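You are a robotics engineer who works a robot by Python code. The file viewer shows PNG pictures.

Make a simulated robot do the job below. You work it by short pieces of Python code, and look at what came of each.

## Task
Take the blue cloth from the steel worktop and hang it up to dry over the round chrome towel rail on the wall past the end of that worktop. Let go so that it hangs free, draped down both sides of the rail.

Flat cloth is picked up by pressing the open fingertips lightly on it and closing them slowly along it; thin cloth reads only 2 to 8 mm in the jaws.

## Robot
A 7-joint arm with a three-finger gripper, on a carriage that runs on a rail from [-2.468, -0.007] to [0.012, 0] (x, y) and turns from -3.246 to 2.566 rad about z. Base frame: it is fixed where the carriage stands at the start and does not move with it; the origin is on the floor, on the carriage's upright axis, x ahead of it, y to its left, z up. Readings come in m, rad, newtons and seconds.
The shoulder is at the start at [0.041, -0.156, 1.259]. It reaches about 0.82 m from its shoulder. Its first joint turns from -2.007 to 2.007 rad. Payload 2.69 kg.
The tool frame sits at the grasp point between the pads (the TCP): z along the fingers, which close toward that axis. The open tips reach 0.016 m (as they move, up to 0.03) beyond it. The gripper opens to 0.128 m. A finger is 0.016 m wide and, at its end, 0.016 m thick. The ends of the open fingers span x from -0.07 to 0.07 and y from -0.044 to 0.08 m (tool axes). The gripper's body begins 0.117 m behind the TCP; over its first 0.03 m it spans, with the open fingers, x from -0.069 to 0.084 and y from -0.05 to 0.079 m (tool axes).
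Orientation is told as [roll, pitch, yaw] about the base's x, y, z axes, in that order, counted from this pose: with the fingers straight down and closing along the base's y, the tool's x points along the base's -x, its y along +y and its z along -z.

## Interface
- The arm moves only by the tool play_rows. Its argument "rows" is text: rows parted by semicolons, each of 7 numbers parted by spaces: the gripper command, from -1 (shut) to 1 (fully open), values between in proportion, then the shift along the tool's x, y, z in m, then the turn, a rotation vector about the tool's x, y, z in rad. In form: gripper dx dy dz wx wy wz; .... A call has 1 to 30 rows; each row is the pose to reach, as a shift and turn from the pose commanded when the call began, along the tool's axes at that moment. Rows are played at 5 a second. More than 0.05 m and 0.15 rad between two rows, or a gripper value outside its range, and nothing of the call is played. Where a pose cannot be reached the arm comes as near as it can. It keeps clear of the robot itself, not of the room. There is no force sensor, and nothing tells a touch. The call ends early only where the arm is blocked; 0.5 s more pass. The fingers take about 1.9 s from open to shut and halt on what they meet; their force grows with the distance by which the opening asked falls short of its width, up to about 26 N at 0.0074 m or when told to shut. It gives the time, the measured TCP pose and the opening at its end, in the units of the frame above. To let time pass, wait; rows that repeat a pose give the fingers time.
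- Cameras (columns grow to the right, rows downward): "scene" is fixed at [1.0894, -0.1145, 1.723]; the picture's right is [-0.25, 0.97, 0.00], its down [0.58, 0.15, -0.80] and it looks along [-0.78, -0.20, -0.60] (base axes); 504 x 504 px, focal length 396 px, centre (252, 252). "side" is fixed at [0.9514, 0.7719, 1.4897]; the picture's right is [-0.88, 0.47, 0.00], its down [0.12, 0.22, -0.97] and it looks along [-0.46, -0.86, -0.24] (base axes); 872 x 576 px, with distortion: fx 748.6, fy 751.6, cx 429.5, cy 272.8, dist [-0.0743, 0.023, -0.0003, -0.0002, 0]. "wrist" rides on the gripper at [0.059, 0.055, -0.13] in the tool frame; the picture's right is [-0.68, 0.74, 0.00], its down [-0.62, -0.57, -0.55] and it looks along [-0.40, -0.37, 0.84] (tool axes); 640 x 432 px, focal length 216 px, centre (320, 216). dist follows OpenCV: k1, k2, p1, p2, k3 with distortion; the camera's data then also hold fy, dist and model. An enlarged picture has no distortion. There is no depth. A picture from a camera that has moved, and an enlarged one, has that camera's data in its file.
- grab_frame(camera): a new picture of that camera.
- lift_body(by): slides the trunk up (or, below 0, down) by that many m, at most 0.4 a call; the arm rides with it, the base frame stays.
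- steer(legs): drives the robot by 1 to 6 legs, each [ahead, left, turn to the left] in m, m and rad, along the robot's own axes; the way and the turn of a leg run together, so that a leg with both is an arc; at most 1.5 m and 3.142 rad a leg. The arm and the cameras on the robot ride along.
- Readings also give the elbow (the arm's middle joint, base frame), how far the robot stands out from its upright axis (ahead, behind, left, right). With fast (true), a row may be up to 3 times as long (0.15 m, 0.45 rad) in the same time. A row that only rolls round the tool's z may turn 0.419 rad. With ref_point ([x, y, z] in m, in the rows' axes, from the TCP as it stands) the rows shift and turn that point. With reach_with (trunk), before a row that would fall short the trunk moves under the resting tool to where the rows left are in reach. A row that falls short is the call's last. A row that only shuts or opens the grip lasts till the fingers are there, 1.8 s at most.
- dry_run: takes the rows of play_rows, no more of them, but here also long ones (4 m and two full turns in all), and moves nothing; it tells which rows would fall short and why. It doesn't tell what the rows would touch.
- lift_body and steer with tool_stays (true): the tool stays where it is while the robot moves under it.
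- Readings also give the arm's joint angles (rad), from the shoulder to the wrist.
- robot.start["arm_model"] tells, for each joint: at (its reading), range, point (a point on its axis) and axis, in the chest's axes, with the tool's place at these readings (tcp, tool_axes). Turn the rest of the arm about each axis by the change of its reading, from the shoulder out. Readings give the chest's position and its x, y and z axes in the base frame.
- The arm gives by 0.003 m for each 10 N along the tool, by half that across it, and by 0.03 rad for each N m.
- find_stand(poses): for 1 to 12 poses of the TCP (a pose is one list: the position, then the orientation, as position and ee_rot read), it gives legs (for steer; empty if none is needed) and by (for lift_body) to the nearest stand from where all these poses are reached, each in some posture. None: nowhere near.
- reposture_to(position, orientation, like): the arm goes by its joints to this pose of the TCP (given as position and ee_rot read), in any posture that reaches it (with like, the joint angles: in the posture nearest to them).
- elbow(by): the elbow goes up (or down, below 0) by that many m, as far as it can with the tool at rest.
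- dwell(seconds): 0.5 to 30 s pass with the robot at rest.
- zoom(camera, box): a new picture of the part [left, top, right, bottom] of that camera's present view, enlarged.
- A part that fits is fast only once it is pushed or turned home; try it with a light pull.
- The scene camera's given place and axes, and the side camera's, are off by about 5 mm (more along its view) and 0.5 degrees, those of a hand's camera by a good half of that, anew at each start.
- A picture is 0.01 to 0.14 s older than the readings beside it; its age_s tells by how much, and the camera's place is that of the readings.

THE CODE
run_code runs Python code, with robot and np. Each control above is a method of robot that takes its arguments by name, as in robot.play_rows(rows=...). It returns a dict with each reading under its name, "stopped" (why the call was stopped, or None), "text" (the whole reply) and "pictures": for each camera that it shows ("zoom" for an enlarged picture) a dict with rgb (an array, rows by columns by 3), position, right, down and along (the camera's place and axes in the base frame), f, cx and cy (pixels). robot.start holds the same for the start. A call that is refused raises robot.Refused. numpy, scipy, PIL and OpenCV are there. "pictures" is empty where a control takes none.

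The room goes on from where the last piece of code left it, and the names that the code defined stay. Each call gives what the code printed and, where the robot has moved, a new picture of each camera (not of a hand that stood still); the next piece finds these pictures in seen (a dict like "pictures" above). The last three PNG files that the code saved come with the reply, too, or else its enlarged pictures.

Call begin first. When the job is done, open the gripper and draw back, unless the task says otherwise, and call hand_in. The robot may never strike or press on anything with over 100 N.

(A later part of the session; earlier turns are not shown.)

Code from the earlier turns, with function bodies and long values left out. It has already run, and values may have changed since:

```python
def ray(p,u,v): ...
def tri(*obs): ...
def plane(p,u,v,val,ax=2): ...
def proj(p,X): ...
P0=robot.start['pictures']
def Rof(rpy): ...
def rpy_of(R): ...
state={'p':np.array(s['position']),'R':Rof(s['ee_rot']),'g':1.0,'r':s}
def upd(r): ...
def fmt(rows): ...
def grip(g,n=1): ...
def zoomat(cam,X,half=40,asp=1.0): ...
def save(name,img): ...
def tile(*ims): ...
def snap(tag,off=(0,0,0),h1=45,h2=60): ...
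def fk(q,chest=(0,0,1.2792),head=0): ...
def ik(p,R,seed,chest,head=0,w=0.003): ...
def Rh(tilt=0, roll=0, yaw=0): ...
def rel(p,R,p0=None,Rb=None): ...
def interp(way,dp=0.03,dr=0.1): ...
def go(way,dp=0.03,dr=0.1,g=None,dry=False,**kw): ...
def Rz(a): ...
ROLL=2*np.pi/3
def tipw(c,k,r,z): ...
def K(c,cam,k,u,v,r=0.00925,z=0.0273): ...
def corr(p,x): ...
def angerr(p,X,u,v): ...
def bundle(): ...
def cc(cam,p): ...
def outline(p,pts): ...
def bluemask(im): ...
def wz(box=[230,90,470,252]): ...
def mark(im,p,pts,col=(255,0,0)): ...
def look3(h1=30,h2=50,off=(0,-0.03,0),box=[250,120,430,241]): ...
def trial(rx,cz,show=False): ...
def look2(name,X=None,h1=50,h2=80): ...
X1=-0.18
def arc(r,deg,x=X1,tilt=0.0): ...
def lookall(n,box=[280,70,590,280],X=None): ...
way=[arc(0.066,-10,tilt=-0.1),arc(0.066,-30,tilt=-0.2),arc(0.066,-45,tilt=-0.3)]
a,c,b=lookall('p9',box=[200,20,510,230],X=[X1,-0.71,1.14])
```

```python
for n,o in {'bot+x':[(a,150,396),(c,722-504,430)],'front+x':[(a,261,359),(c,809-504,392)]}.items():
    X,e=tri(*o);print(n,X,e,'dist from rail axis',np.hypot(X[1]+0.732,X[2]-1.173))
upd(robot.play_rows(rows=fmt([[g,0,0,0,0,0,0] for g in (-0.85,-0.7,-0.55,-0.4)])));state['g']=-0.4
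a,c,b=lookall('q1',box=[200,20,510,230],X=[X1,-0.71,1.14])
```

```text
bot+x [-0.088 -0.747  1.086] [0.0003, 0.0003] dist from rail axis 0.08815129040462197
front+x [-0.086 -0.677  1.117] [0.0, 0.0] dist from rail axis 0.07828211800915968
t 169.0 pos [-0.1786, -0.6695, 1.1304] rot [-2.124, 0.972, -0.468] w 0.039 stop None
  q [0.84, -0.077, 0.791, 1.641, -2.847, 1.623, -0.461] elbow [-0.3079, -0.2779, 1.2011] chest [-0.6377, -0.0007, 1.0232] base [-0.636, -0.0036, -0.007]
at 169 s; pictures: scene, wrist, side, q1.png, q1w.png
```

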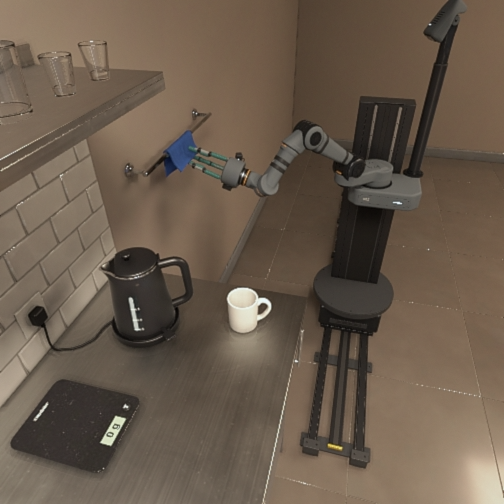

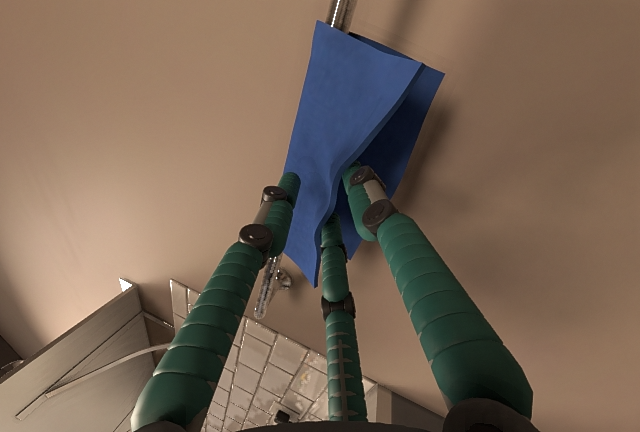

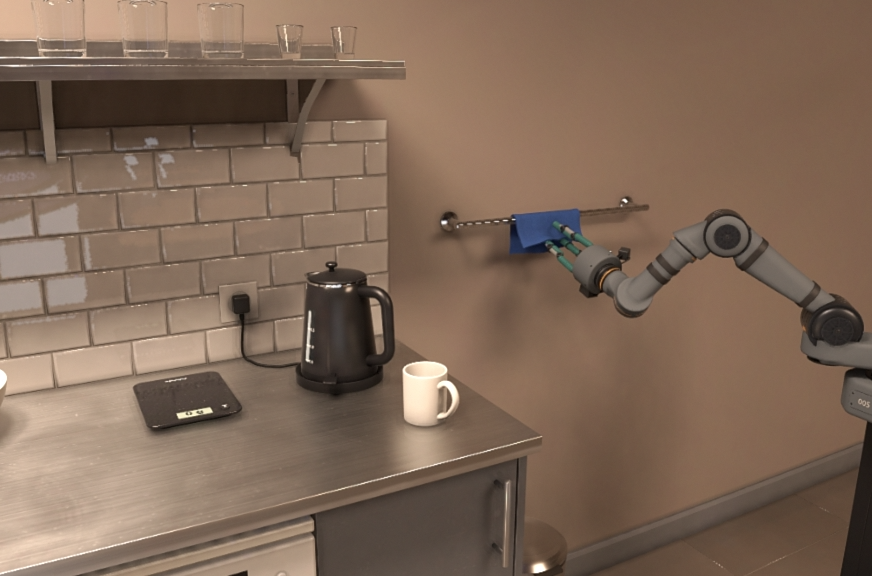

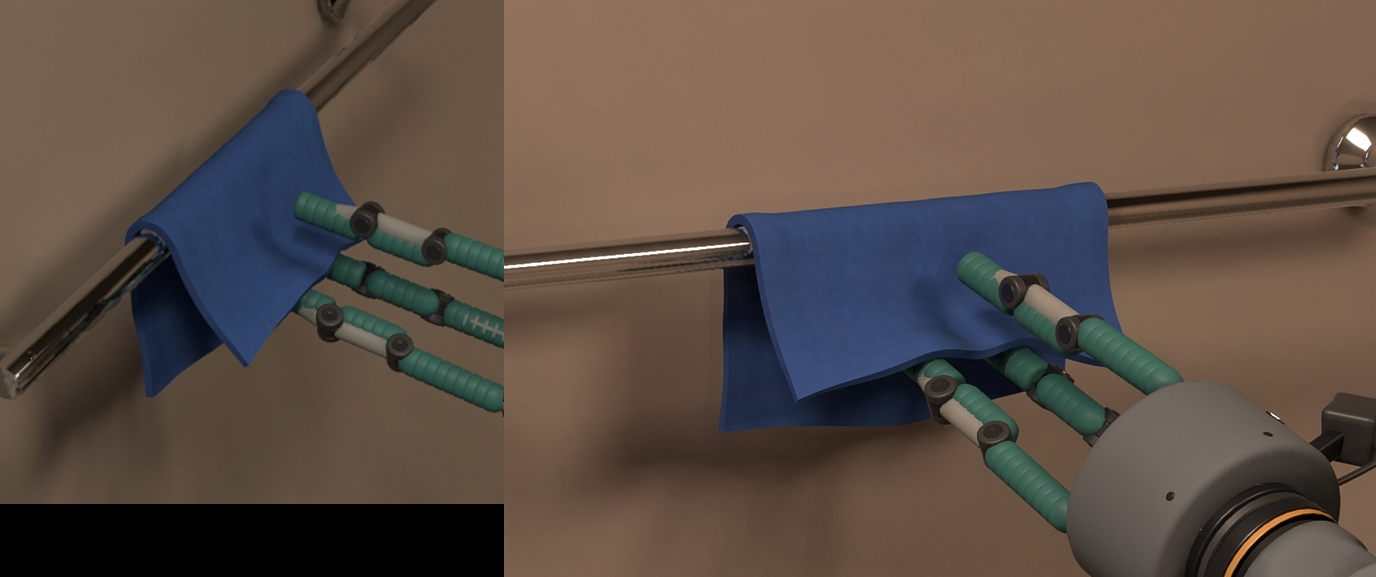

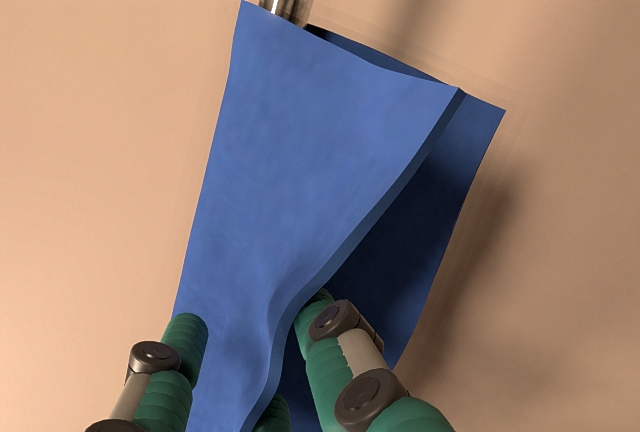

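```python
p=state['p'].copy()
way=[(p+[0,0.006,-0.02],Rh(-0.27,ROLL)),(p+[0,0.02,-0.035],Rh(-0.22,ROLL)),(p+[0,0.05,-0.04],Rh(-0.17,ROLL))]
go(way,dry=True)
go(way,dp=0.003,dr=0.02)
a,c,b=lookall('q2',box=[200,20,510,230],X=[X1,-0.71,1.14])
```

```text
every row is in reach
t 174.3 pos [-0.1782, -0.6196, 1.0902] rot [-1.906, 1.021, -0.295] w 0.039 stop None
  q [0.777, -0.108, 0.71, 1.857, -2.731, 1.658, -0.424] elbow [-0.2998, -0.2455, 1.2167] chest [-0.6376, -0.0008, 1.0232] base [-0.636, -0.0036, -0.007]
at 174 s; pictures: scene, wrist, side, q2.png, q2w.png
```

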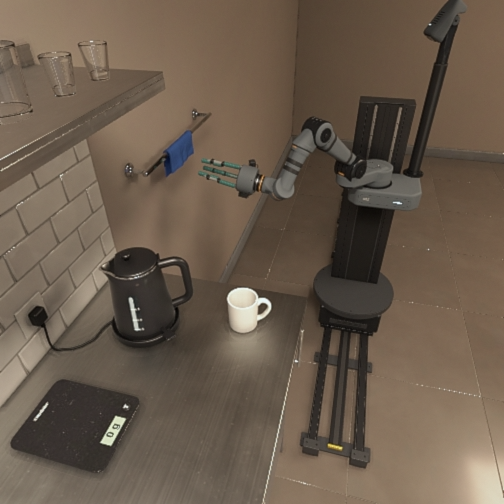

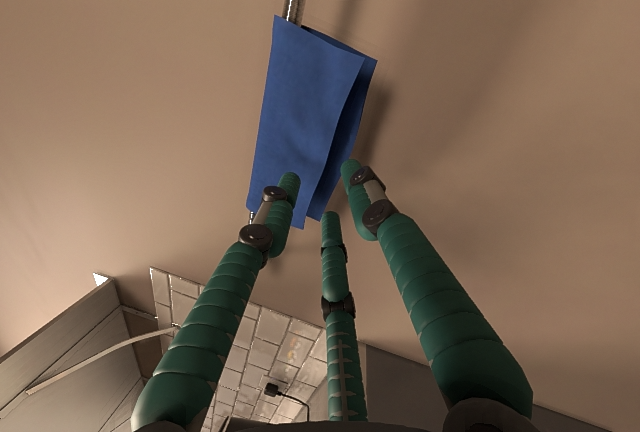

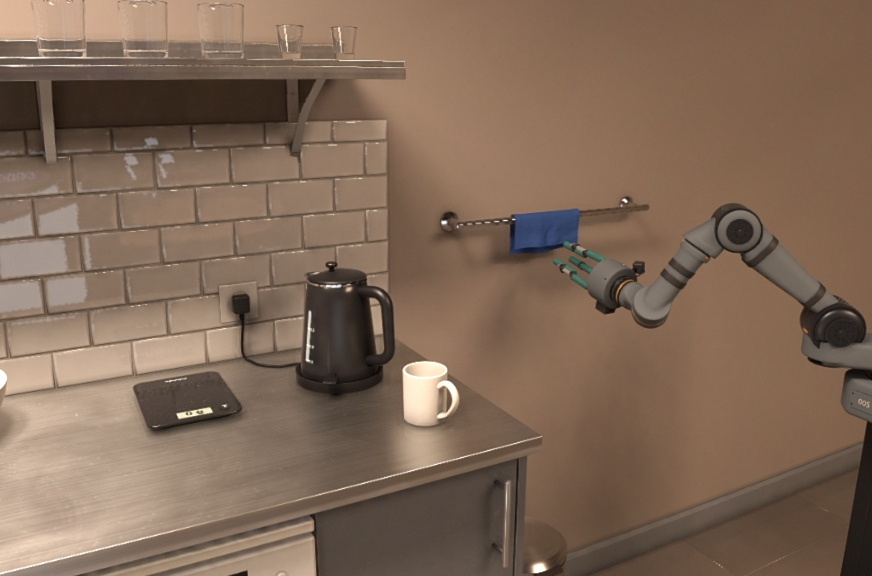

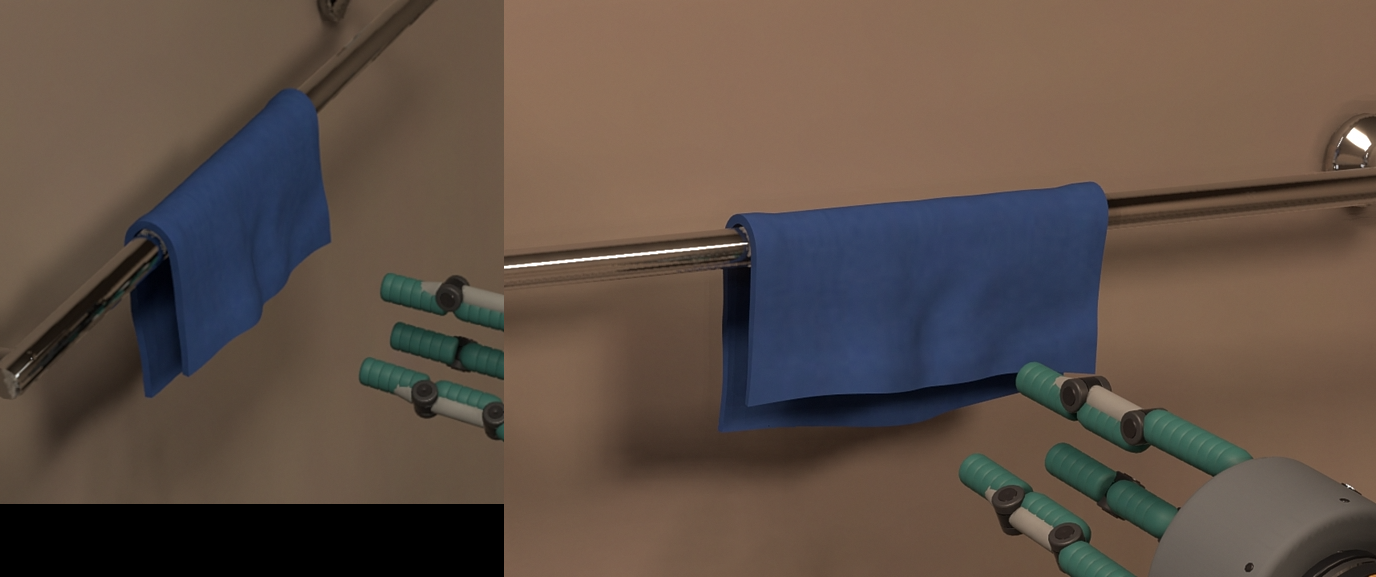

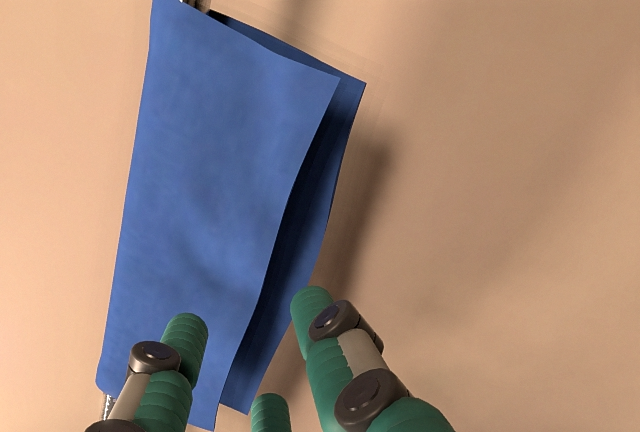

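```python
way=[([-0.18,-0.55,1.11],Rh(0,ROLL)),([-0.17,-0.42,1.15],Rh(0.1,ROLL))]
go(way,dry=True)
go(way,dp=0.02,dr=0.05)
grip(1.0,1)
a1,c1_=look2('r1.png',[X1,-0.71,1.14],38,52)
upd(robot.dwell(seconds=20))
a,c=look2('r2.png',[X1,-0.71,1.14],38,52)
for cm in (c1_,c):
    m=bluemask(cm['rgb']);ys,xs=np.nonzero(m);print(m.sum(),xs.min(),xs.max(),ys.min(),ys.max(),xs.mean().round(1),ys.mean().round(1))
for n,o in {'back+x':[(a,149,397),(c,721-504,431)],'front+x':[(a,187,376),(c,750-504,405)],'front-x':[(a,330,242),(c,1094-504,373)]}.items():
    X,e=tri(*o);print(n,X,e)
f=robot.grab_frame(camera='side')['pictures']['side']['rgb']
save('cmp.png',np.vstack([P0['side']['rgb'][:,:700],f[:,:700]]))
```

```text
every row is in reach
t 177.0 pos [-0.1709, -0.4185, 1.149] rot [-1.362, 1.044, 0.181] w 0.039 stop None
  q [0.433, -0.173, 0.14, 2.136, -2.119, 1.552, -0.805] elbow [-0.3658, -0.0871, 1.3045] chest [-0.6377, -0.0009, 1.0232] base [-0.636, -0.0036, -0.007]
t 178.5 pos [-0.1712, -0.4181, 1.1492] rot [-1.363, 1.042, 0.176] w 0.128 stop None
  q [0.433, -0.171, 0.138, 2.136, -2.119, 1.552, -0.805] elbow [-0.3691, -0.0874, 1.3034] chest [-0.6377, -0.0007, 1.0232] base [-0.636, -0.0036, -0.007]
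t 198.5 pos [-0.1712, -0.4181, 1.1492] rot [-1.363, 1.042, 0.176] w 0.128 stop None
  q [0.433, -0.171, 0.138, 2.136, -2.119, 1.552, -0.805] elbow [-0.3691, -0.0874, 1.3034] chest [-0.6377, -0.0007, 1.0232] base [-0.636, -0.0036, -0.007]
68964 215 871 183 533 415.3 298.1
68945 215 869 183 546 415.2 298.0
back+x [-0.088 -0.748  1.085] [0.0003, 0.0003]
front+x [-0.085 -0.721  1.103] [0.0001, 0.0001]
front-x [-0.277 -0.715  1.1  ] [0.0002, 0.0002]
at 199 s; pictures: scene, wrist, side, r1.png, r2.png, cmp.png
```

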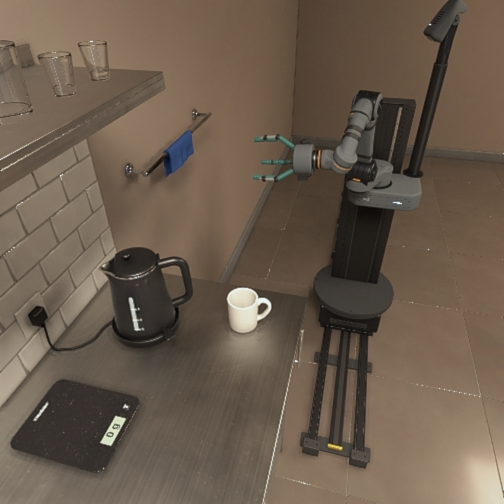

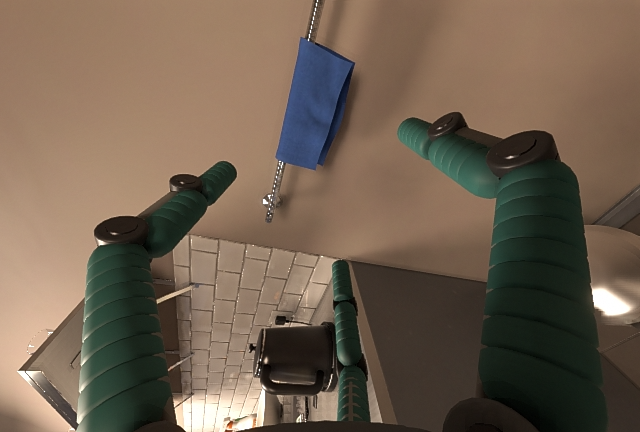

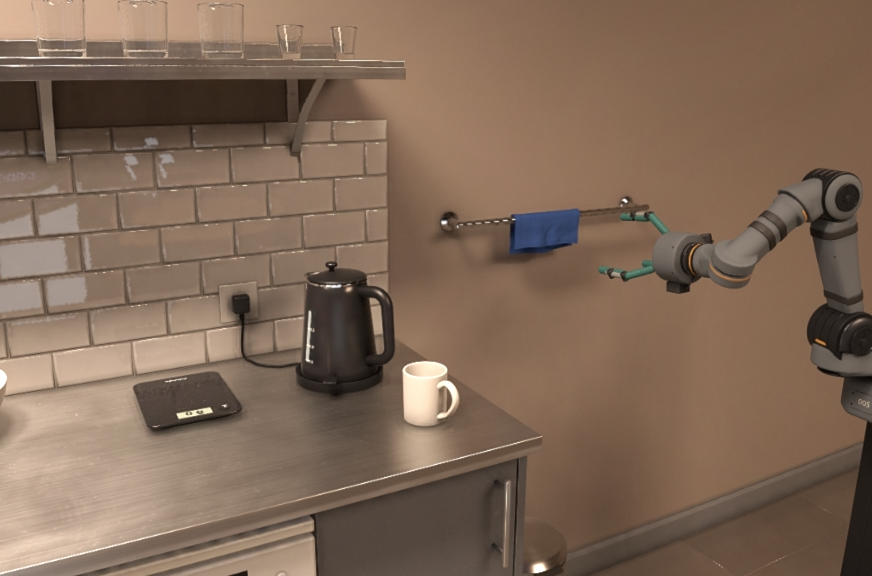

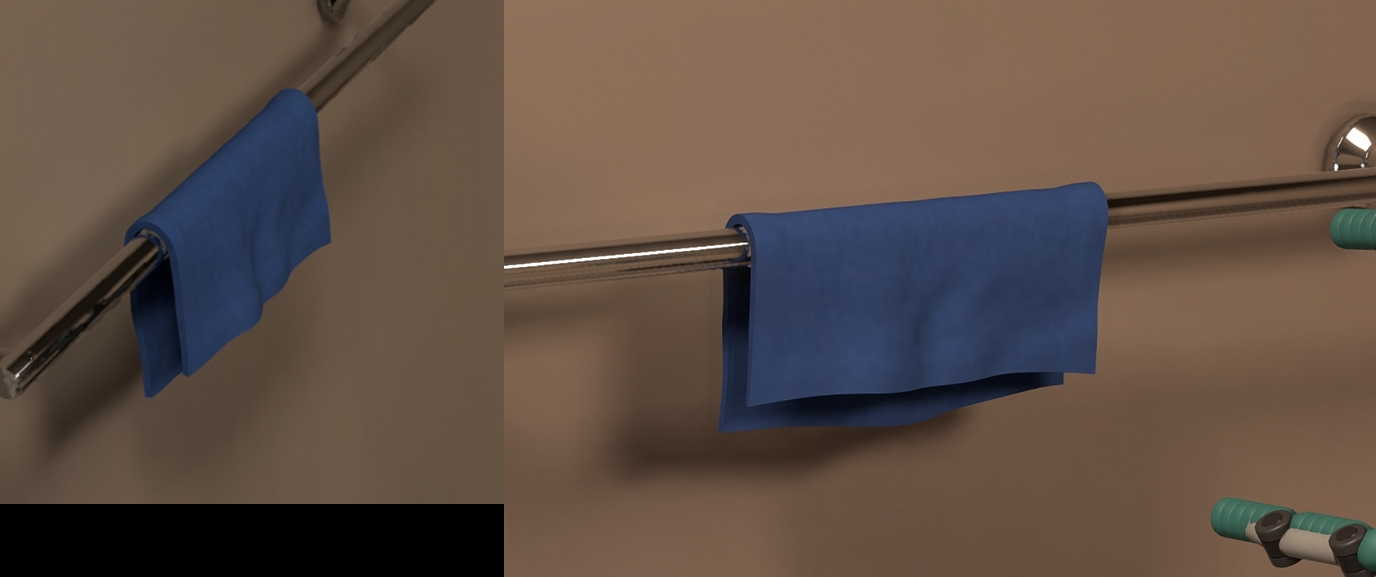

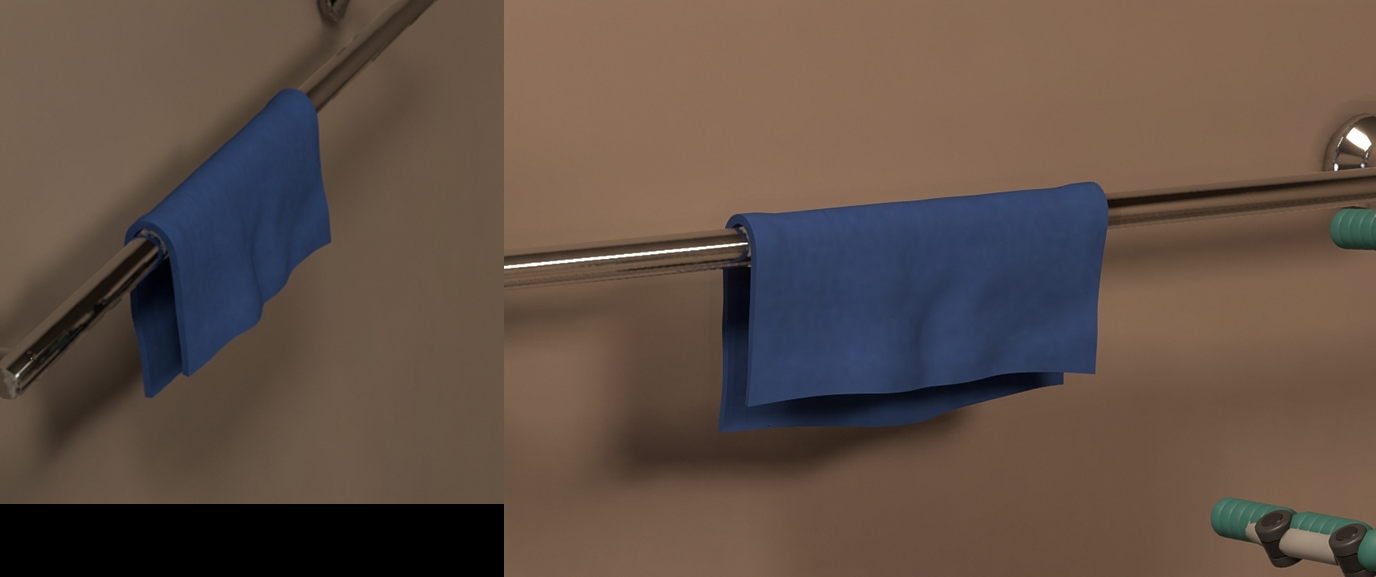

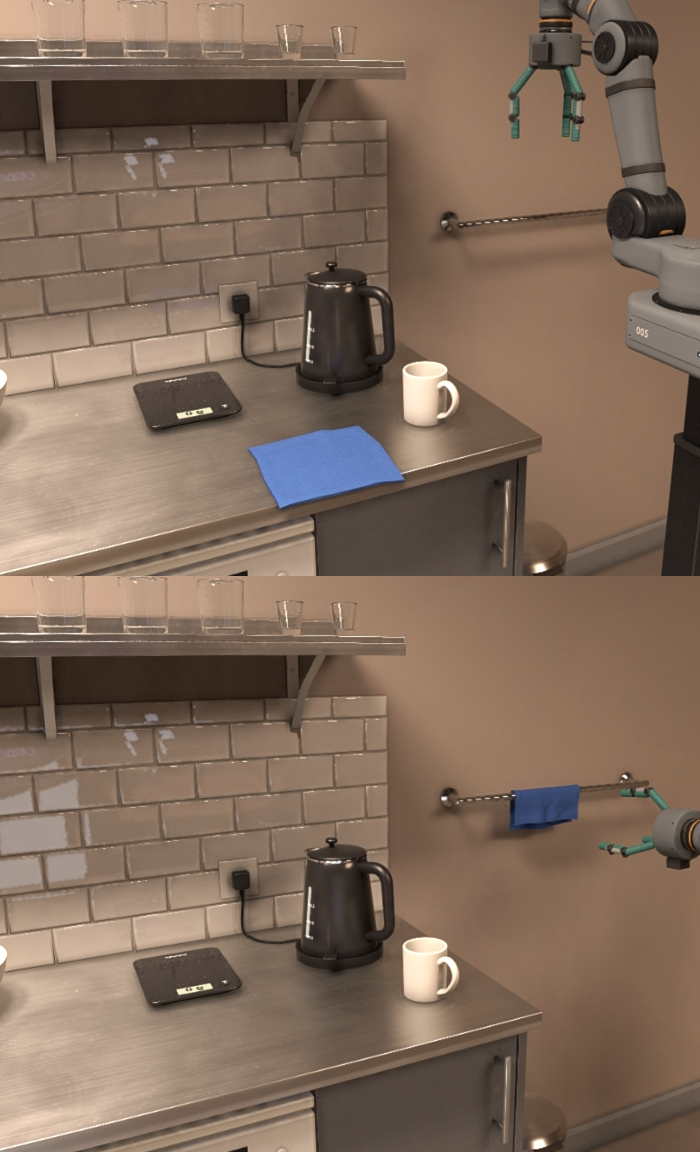

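Request:
hand_in()

```text
Handed in.
```

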